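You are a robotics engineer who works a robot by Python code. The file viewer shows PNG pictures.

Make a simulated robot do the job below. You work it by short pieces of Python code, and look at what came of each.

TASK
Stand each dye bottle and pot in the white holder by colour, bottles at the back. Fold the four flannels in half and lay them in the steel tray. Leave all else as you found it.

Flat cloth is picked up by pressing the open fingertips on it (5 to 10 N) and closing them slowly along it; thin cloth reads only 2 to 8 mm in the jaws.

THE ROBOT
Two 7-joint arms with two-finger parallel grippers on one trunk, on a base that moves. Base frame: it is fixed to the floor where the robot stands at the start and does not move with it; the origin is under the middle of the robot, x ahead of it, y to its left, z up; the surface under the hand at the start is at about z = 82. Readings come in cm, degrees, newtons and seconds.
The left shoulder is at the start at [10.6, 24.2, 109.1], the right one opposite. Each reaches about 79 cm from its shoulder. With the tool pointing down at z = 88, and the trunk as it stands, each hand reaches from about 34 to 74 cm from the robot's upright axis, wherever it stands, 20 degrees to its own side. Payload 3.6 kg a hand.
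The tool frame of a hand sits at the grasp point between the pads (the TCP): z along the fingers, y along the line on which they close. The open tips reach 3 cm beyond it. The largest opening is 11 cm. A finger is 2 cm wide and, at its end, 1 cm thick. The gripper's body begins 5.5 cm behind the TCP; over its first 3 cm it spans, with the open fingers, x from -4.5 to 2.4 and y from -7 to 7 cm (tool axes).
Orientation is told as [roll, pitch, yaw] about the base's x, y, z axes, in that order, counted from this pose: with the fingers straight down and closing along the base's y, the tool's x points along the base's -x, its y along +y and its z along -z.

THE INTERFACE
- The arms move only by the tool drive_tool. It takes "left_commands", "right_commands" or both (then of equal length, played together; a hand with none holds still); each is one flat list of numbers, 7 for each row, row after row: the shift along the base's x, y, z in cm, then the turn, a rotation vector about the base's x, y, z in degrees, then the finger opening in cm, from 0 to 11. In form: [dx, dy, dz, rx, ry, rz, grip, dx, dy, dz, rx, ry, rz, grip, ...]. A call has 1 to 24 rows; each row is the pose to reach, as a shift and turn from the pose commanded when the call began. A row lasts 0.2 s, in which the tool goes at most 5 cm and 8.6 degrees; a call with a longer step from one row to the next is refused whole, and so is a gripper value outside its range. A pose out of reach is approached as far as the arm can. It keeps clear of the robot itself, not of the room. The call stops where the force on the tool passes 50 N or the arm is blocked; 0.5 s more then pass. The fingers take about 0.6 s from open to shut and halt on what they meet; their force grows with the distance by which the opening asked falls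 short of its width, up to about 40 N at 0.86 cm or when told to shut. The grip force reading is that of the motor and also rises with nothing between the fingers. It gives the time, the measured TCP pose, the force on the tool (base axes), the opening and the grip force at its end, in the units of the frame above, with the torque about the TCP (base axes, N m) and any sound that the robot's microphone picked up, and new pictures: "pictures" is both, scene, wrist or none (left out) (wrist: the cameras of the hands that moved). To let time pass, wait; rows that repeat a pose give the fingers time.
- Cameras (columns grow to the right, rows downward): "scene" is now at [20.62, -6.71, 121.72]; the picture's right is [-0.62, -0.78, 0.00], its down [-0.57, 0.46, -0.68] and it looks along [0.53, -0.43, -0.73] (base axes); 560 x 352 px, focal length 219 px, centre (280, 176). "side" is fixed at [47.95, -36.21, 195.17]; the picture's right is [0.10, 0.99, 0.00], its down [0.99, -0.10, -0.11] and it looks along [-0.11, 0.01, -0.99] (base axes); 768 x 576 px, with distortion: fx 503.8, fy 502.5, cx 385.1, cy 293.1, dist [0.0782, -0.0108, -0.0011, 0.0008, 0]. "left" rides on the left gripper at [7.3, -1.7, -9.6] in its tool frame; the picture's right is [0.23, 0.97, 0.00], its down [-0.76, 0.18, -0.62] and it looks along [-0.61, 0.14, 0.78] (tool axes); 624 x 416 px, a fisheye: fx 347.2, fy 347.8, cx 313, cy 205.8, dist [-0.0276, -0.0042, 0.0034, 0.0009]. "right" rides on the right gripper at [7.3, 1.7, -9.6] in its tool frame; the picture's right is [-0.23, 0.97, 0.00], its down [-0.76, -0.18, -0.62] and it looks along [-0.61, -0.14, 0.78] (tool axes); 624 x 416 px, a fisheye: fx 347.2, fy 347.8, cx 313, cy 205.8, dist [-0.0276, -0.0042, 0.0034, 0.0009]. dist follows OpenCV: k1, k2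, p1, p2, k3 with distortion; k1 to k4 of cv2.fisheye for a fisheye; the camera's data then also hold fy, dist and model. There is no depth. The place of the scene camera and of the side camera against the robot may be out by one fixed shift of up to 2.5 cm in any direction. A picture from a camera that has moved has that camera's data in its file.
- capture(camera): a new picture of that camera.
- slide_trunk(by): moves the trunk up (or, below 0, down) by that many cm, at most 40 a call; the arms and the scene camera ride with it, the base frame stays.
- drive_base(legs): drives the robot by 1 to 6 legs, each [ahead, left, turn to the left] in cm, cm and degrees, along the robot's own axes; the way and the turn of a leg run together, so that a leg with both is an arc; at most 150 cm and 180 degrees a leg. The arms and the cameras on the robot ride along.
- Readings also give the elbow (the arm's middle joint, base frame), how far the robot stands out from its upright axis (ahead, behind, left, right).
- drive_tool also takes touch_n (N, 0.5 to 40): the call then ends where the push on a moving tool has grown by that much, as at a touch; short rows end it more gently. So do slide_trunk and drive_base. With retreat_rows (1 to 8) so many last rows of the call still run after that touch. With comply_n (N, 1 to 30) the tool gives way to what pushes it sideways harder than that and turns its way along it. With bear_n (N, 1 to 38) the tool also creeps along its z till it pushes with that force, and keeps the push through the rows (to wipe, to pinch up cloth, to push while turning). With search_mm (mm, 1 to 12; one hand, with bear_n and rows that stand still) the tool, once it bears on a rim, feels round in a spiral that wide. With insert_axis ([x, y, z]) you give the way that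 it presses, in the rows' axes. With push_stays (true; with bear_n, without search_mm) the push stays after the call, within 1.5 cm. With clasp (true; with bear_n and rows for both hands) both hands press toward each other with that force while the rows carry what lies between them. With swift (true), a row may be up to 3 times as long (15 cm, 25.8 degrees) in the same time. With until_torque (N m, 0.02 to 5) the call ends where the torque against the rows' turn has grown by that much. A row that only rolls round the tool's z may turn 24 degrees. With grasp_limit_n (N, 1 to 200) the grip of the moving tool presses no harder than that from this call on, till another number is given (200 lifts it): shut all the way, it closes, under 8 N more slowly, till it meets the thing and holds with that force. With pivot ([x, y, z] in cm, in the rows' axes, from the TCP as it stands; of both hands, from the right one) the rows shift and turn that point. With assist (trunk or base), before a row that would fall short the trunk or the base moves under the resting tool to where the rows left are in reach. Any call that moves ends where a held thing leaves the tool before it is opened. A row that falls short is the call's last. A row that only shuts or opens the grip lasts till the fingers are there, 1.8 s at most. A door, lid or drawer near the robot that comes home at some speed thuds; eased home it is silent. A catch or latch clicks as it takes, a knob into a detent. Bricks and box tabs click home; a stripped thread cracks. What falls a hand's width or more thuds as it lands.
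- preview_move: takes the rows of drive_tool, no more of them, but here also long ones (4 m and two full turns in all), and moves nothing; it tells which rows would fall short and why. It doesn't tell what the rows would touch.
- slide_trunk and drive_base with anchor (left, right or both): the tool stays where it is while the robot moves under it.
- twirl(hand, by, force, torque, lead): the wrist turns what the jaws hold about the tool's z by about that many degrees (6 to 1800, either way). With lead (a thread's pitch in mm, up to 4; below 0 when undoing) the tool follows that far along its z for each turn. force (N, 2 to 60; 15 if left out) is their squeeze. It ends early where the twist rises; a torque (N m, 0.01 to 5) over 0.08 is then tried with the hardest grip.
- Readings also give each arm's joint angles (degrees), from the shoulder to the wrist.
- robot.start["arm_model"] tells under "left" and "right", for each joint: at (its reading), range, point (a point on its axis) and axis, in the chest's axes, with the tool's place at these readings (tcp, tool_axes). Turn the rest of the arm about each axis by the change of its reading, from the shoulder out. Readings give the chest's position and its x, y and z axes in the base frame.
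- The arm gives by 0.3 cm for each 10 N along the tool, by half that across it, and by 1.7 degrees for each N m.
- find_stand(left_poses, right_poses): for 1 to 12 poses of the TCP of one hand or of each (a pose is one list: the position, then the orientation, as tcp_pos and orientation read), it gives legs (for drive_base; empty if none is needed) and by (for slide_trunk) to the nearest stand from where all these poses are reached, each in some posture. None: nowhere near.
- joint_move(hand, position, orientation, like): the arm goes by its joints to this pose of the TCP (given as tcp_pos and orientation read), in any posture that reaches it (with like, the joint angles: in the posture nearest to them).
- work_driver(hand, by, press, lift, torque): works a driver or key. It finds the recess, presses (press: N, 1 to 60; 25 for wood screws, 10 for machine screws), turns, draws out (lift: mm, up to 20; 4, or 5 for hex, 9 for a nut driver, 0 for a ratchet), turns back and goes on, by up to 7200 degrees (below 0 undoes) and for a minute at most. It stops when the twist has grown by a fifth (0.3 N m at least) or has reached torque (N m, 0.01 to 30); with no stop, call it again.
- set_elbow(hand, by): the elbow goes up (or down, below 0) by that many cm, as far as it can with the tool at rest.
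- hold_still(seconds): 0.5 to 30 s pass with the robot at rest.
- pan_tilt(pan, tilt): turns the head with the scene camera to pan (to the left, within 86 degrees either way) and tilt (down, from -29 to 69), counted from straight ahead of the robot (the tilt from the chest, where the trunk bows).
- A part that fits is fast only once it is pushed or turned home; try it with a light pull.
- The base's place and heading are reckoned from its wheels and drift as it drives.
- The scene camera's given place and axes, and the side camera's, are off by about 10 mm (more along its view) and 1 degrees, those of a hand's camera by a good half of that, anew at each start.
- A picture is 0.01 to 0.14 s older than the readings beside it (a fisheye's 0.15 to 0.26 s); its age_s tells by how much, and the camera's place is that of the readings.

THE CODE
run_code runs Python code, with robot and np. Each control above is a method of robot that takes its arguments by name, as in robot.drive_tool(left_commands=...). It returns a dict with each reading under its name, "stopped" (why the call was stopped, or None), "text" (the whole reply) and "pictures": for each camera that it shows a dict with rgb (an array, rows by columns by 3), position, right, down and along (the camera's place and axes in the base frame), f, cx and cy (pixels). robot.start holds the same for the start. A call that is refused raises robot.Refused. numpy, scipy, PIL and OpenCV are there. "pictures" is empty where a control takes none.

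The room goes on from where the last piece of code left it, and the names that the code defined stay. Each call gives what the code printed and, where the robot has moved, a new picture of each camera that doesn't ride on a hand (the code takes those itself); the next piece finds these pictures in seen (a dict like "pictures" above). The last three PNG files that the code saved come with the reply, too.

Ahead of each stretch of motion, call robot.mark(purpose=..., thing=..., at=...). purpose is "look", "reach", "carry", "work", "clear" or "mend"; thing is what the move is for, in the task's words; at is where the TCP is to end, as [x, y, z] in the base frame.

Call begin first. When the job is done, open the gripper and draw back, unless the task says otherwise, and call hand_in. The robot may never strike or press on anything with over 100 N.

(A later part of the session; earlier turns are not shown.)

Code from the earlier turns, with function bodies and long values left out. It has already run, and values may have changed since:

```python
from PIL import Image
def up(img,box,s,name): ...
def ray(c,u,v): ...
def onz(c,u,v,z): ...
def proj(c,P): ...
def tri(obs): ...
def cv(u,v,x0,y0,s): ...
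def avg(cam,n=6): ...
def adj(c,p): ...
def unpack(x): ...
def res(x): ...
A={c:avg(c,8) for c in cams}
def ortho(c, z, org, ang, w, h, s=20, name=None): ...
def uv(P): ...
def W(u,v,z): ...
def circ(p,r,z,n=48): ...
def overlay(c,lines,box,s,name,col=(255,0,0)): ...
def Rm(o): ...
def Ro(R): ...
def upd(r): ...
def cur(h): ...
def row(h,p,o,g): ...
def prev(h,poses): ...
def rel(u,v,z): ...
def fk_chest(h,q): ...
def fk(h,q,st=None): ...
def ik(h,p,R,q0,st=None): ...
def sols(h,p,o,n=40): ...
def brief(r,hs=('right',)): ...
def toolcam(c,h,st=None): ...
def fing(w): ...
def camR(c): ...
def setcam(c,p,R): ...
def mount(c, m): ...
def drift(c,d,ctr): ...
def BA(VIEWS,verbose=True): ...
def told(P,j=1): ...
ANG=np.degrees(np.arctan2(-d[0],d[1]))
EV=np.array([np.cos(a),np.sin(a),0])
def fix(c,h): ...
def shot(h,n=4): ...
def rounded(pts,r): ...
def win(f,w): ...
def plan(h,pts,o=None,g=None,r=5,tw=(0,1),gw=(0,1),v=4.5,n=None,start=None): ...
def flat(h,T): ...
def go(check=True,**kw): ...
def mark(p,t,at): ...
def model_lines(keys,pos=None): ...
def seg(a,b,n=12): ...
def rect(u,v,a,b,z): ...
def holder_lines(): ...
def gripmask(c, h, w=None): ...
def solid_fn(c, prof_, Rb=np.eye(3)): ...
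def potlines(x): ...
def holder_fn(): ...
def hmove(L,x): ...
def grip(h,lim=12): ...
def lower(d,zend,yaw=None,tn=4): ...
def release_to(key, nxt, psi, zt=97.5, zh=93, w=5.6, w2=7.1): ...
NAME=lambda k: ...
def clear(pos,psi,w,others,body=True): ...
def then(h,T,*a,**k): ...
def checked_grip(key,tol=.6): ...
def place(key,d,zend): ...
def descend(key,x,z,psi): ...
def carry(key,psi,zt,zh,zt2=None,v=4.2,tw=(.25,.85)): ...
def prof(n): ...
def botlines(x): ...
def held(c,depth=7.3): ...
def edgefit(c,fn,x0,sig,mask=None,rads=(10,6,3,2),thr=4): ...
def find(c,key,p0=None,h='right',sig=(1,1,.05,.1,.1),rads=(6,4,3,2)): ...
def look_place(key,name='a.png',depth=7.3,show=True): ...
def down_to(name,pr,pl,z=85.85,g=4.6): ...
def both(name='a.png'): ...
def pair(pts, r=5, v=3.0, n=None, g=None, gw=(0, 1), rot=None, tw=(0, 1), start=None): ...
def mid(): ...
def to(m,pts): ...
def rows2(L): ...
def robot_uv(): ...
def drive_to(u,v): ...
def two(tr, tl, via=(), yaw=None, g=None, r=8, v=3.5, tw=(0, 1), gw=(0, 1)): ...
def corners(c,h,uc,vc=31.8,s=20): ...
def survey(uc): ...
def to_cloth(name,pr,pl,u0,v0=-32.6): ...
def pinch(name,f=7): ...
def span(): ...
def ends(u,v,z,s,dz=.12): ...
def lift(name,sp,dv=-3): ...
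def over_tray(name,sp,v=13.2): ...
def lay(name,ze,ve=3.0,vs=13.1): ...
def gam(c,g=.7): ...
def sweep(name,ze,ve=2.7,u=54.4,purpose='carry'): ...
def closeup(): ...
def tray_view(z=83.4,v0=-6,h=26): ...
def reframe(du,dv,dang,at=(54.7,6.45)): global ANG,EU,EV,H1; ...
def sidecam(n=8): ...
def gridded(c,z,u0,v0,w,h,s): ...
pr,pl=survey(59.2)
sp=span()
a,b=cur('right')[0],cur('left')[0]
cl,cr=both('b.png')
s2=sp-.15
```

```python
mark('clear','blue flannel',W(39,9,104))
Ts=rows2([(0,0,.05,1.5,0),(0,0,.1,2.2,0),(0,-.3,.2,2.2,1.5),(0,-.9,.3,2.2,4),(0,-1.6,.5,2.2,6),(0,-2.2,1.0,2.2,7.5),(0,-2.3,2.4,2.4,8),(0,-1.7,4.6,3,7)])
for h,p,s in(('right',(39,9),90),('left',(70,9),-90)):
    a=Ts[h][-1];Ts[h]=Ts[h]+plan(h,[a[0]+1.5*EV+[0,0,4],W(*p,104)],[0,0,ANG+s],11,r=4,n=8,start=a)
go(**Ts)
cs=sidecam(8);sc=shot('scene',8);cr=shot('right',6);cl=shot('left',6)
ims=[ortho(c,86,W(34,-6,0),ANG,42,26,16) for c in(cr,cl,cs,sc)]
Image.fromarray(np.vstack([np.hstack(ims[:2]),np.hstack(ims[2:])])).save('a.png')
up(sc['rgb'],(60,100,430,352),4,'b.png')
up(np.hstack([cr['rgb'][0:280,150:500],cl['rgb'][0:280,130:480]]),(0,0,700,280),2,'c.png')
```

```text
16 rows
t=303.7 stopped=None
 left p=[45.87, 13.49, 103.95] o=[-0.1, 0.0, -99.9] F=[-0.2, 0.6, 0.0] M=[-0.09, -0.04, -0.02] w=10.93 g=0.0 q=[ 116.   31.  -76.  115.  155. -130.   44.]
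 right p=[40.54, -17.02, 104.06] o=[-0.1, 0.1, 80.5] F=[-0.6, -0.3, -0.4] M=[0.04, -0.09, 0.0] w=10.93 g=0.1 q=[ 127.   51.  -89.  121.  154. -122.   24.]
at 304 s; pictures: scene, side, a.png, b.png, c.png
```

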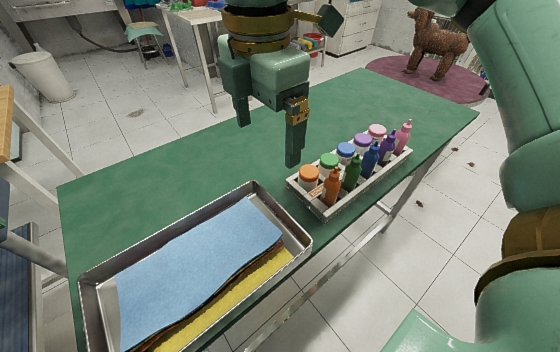

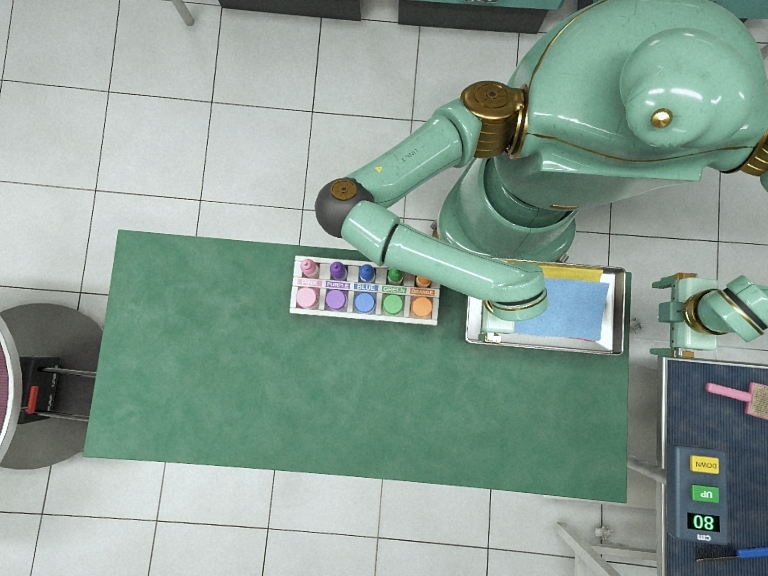

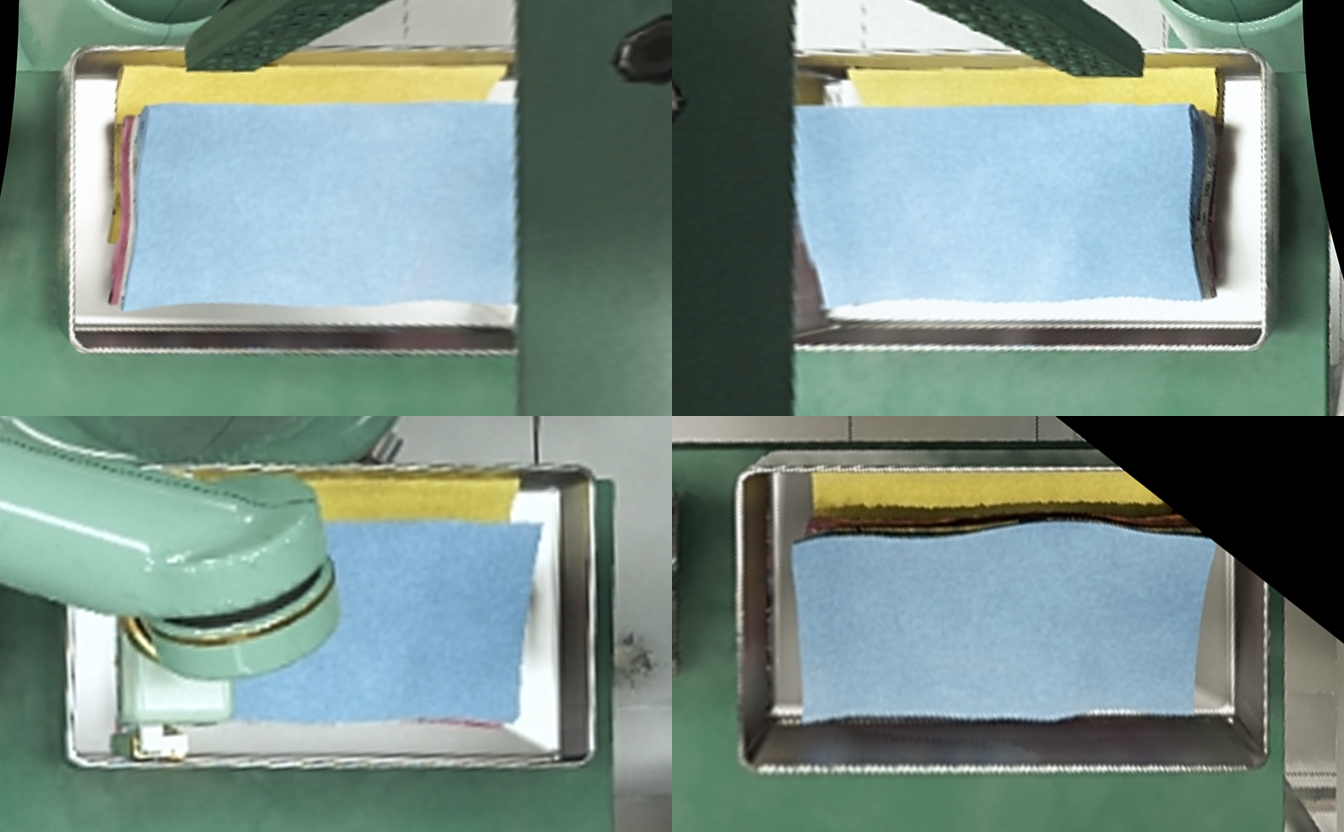

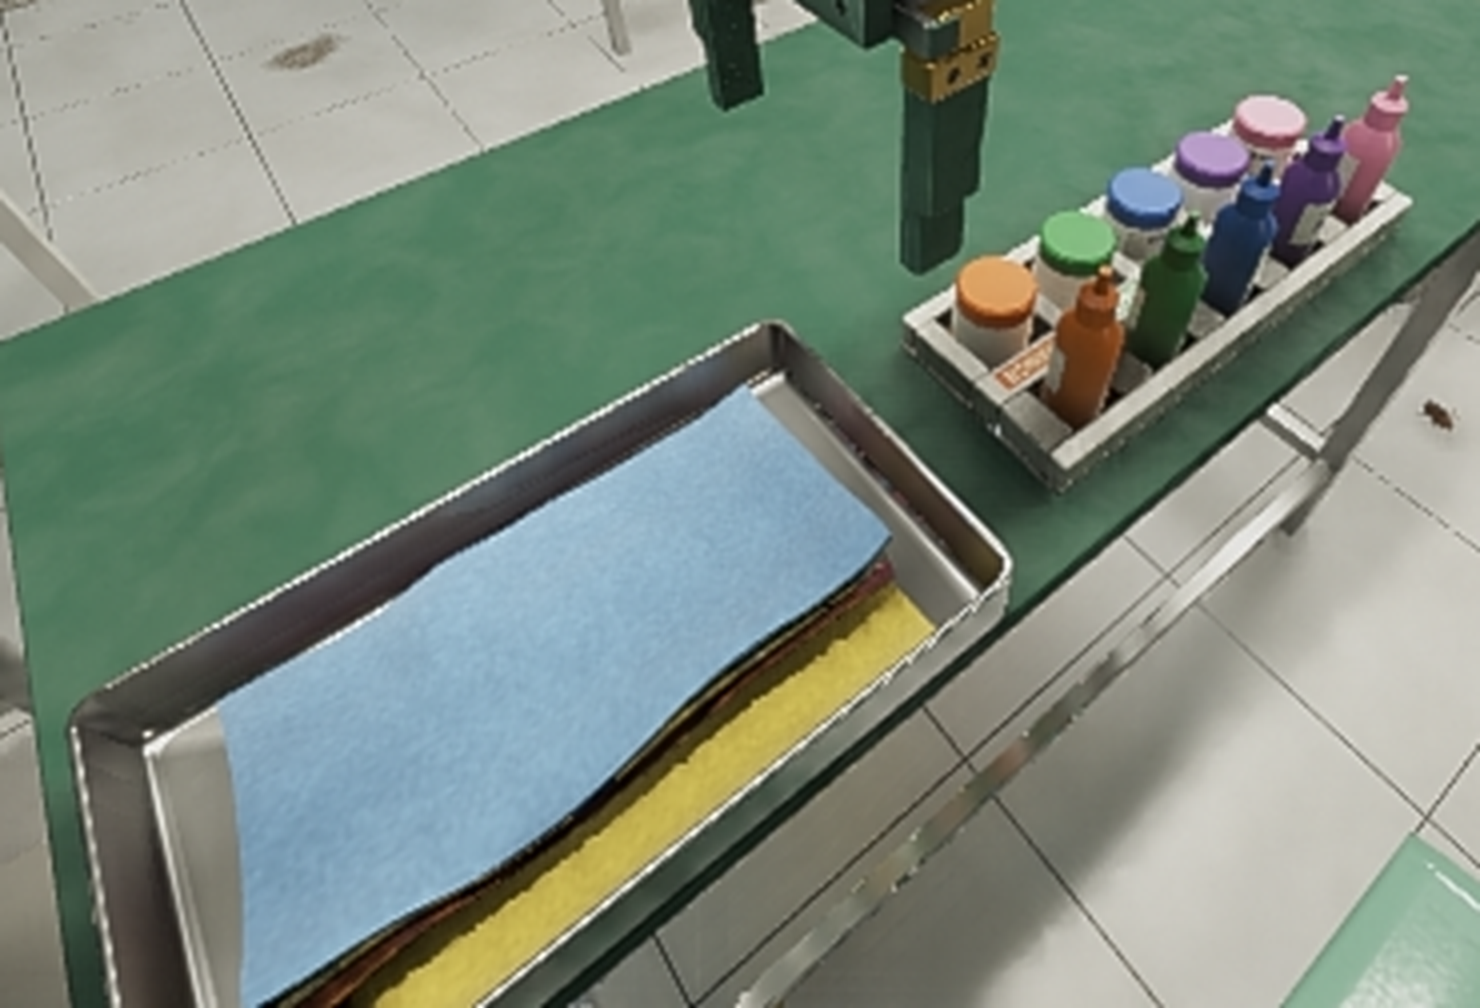

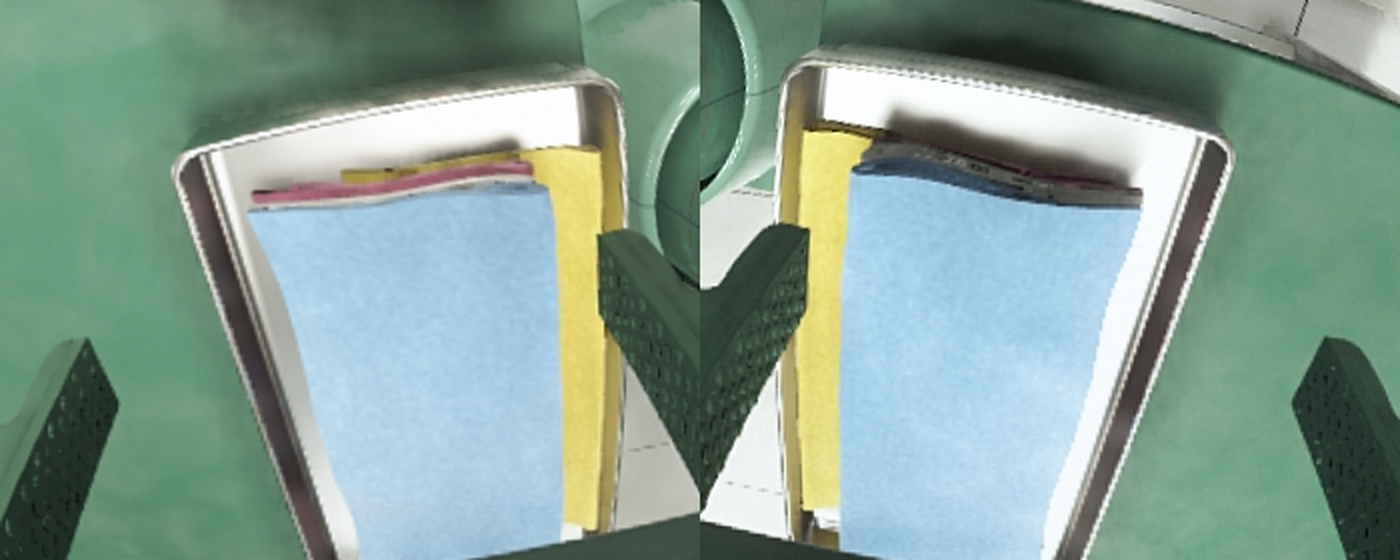

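```python
a=A['side']['rgb'];b=avg('side',8)['rgb']
up(np.vstack([a[235:365,280:640],b[235:365,280:640]]),(0,0,360,260),4,'a.png')
up(np.hstack([a,b]),(0,0,1536,576),1,'b.png')
```

```text
at 304 s; pictures: a.png, b.png
```

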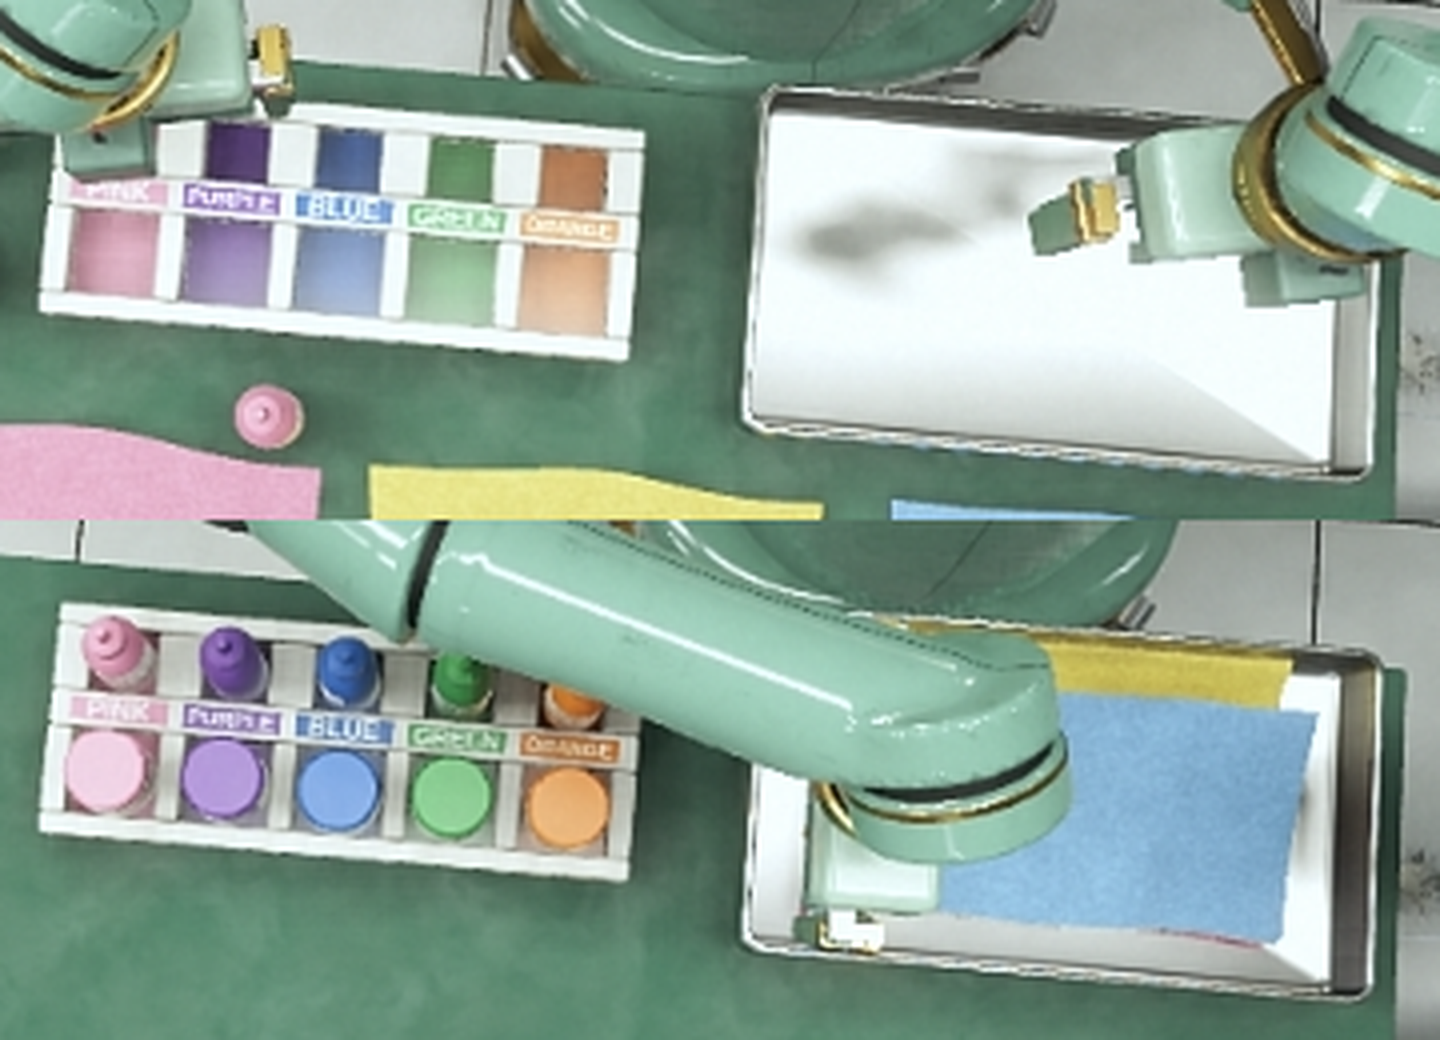

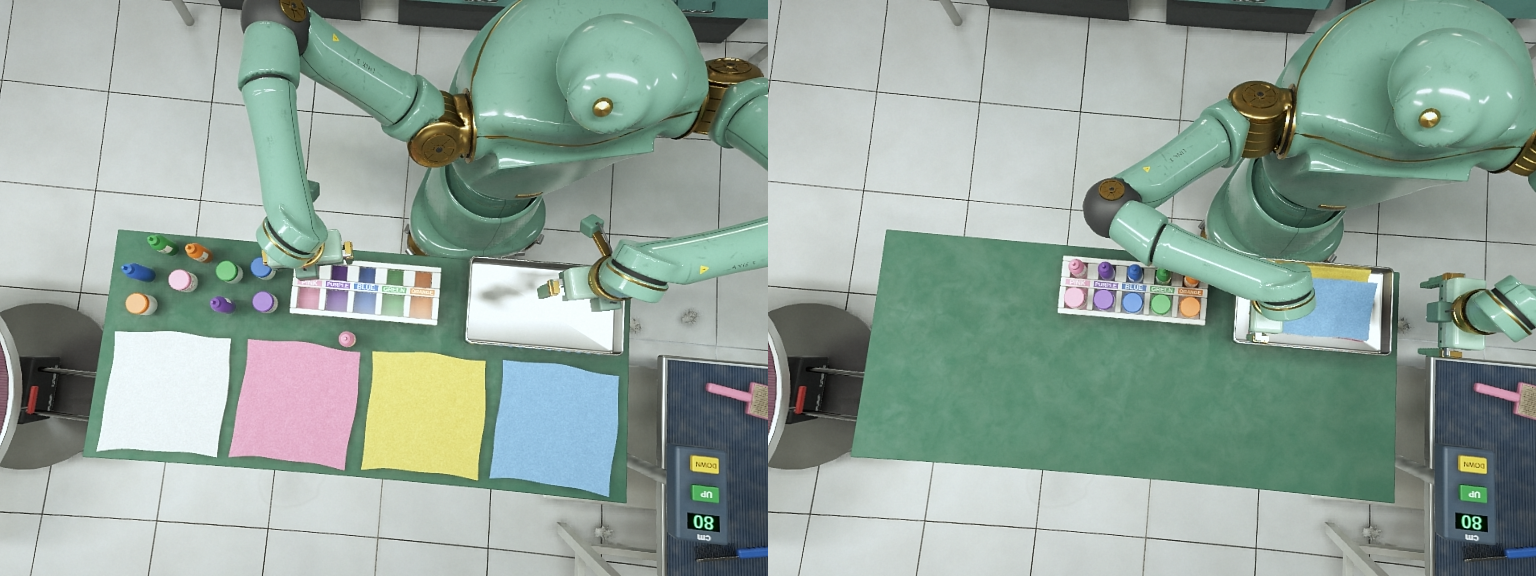

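Request:
hand_in()

```text
Handed in.
```

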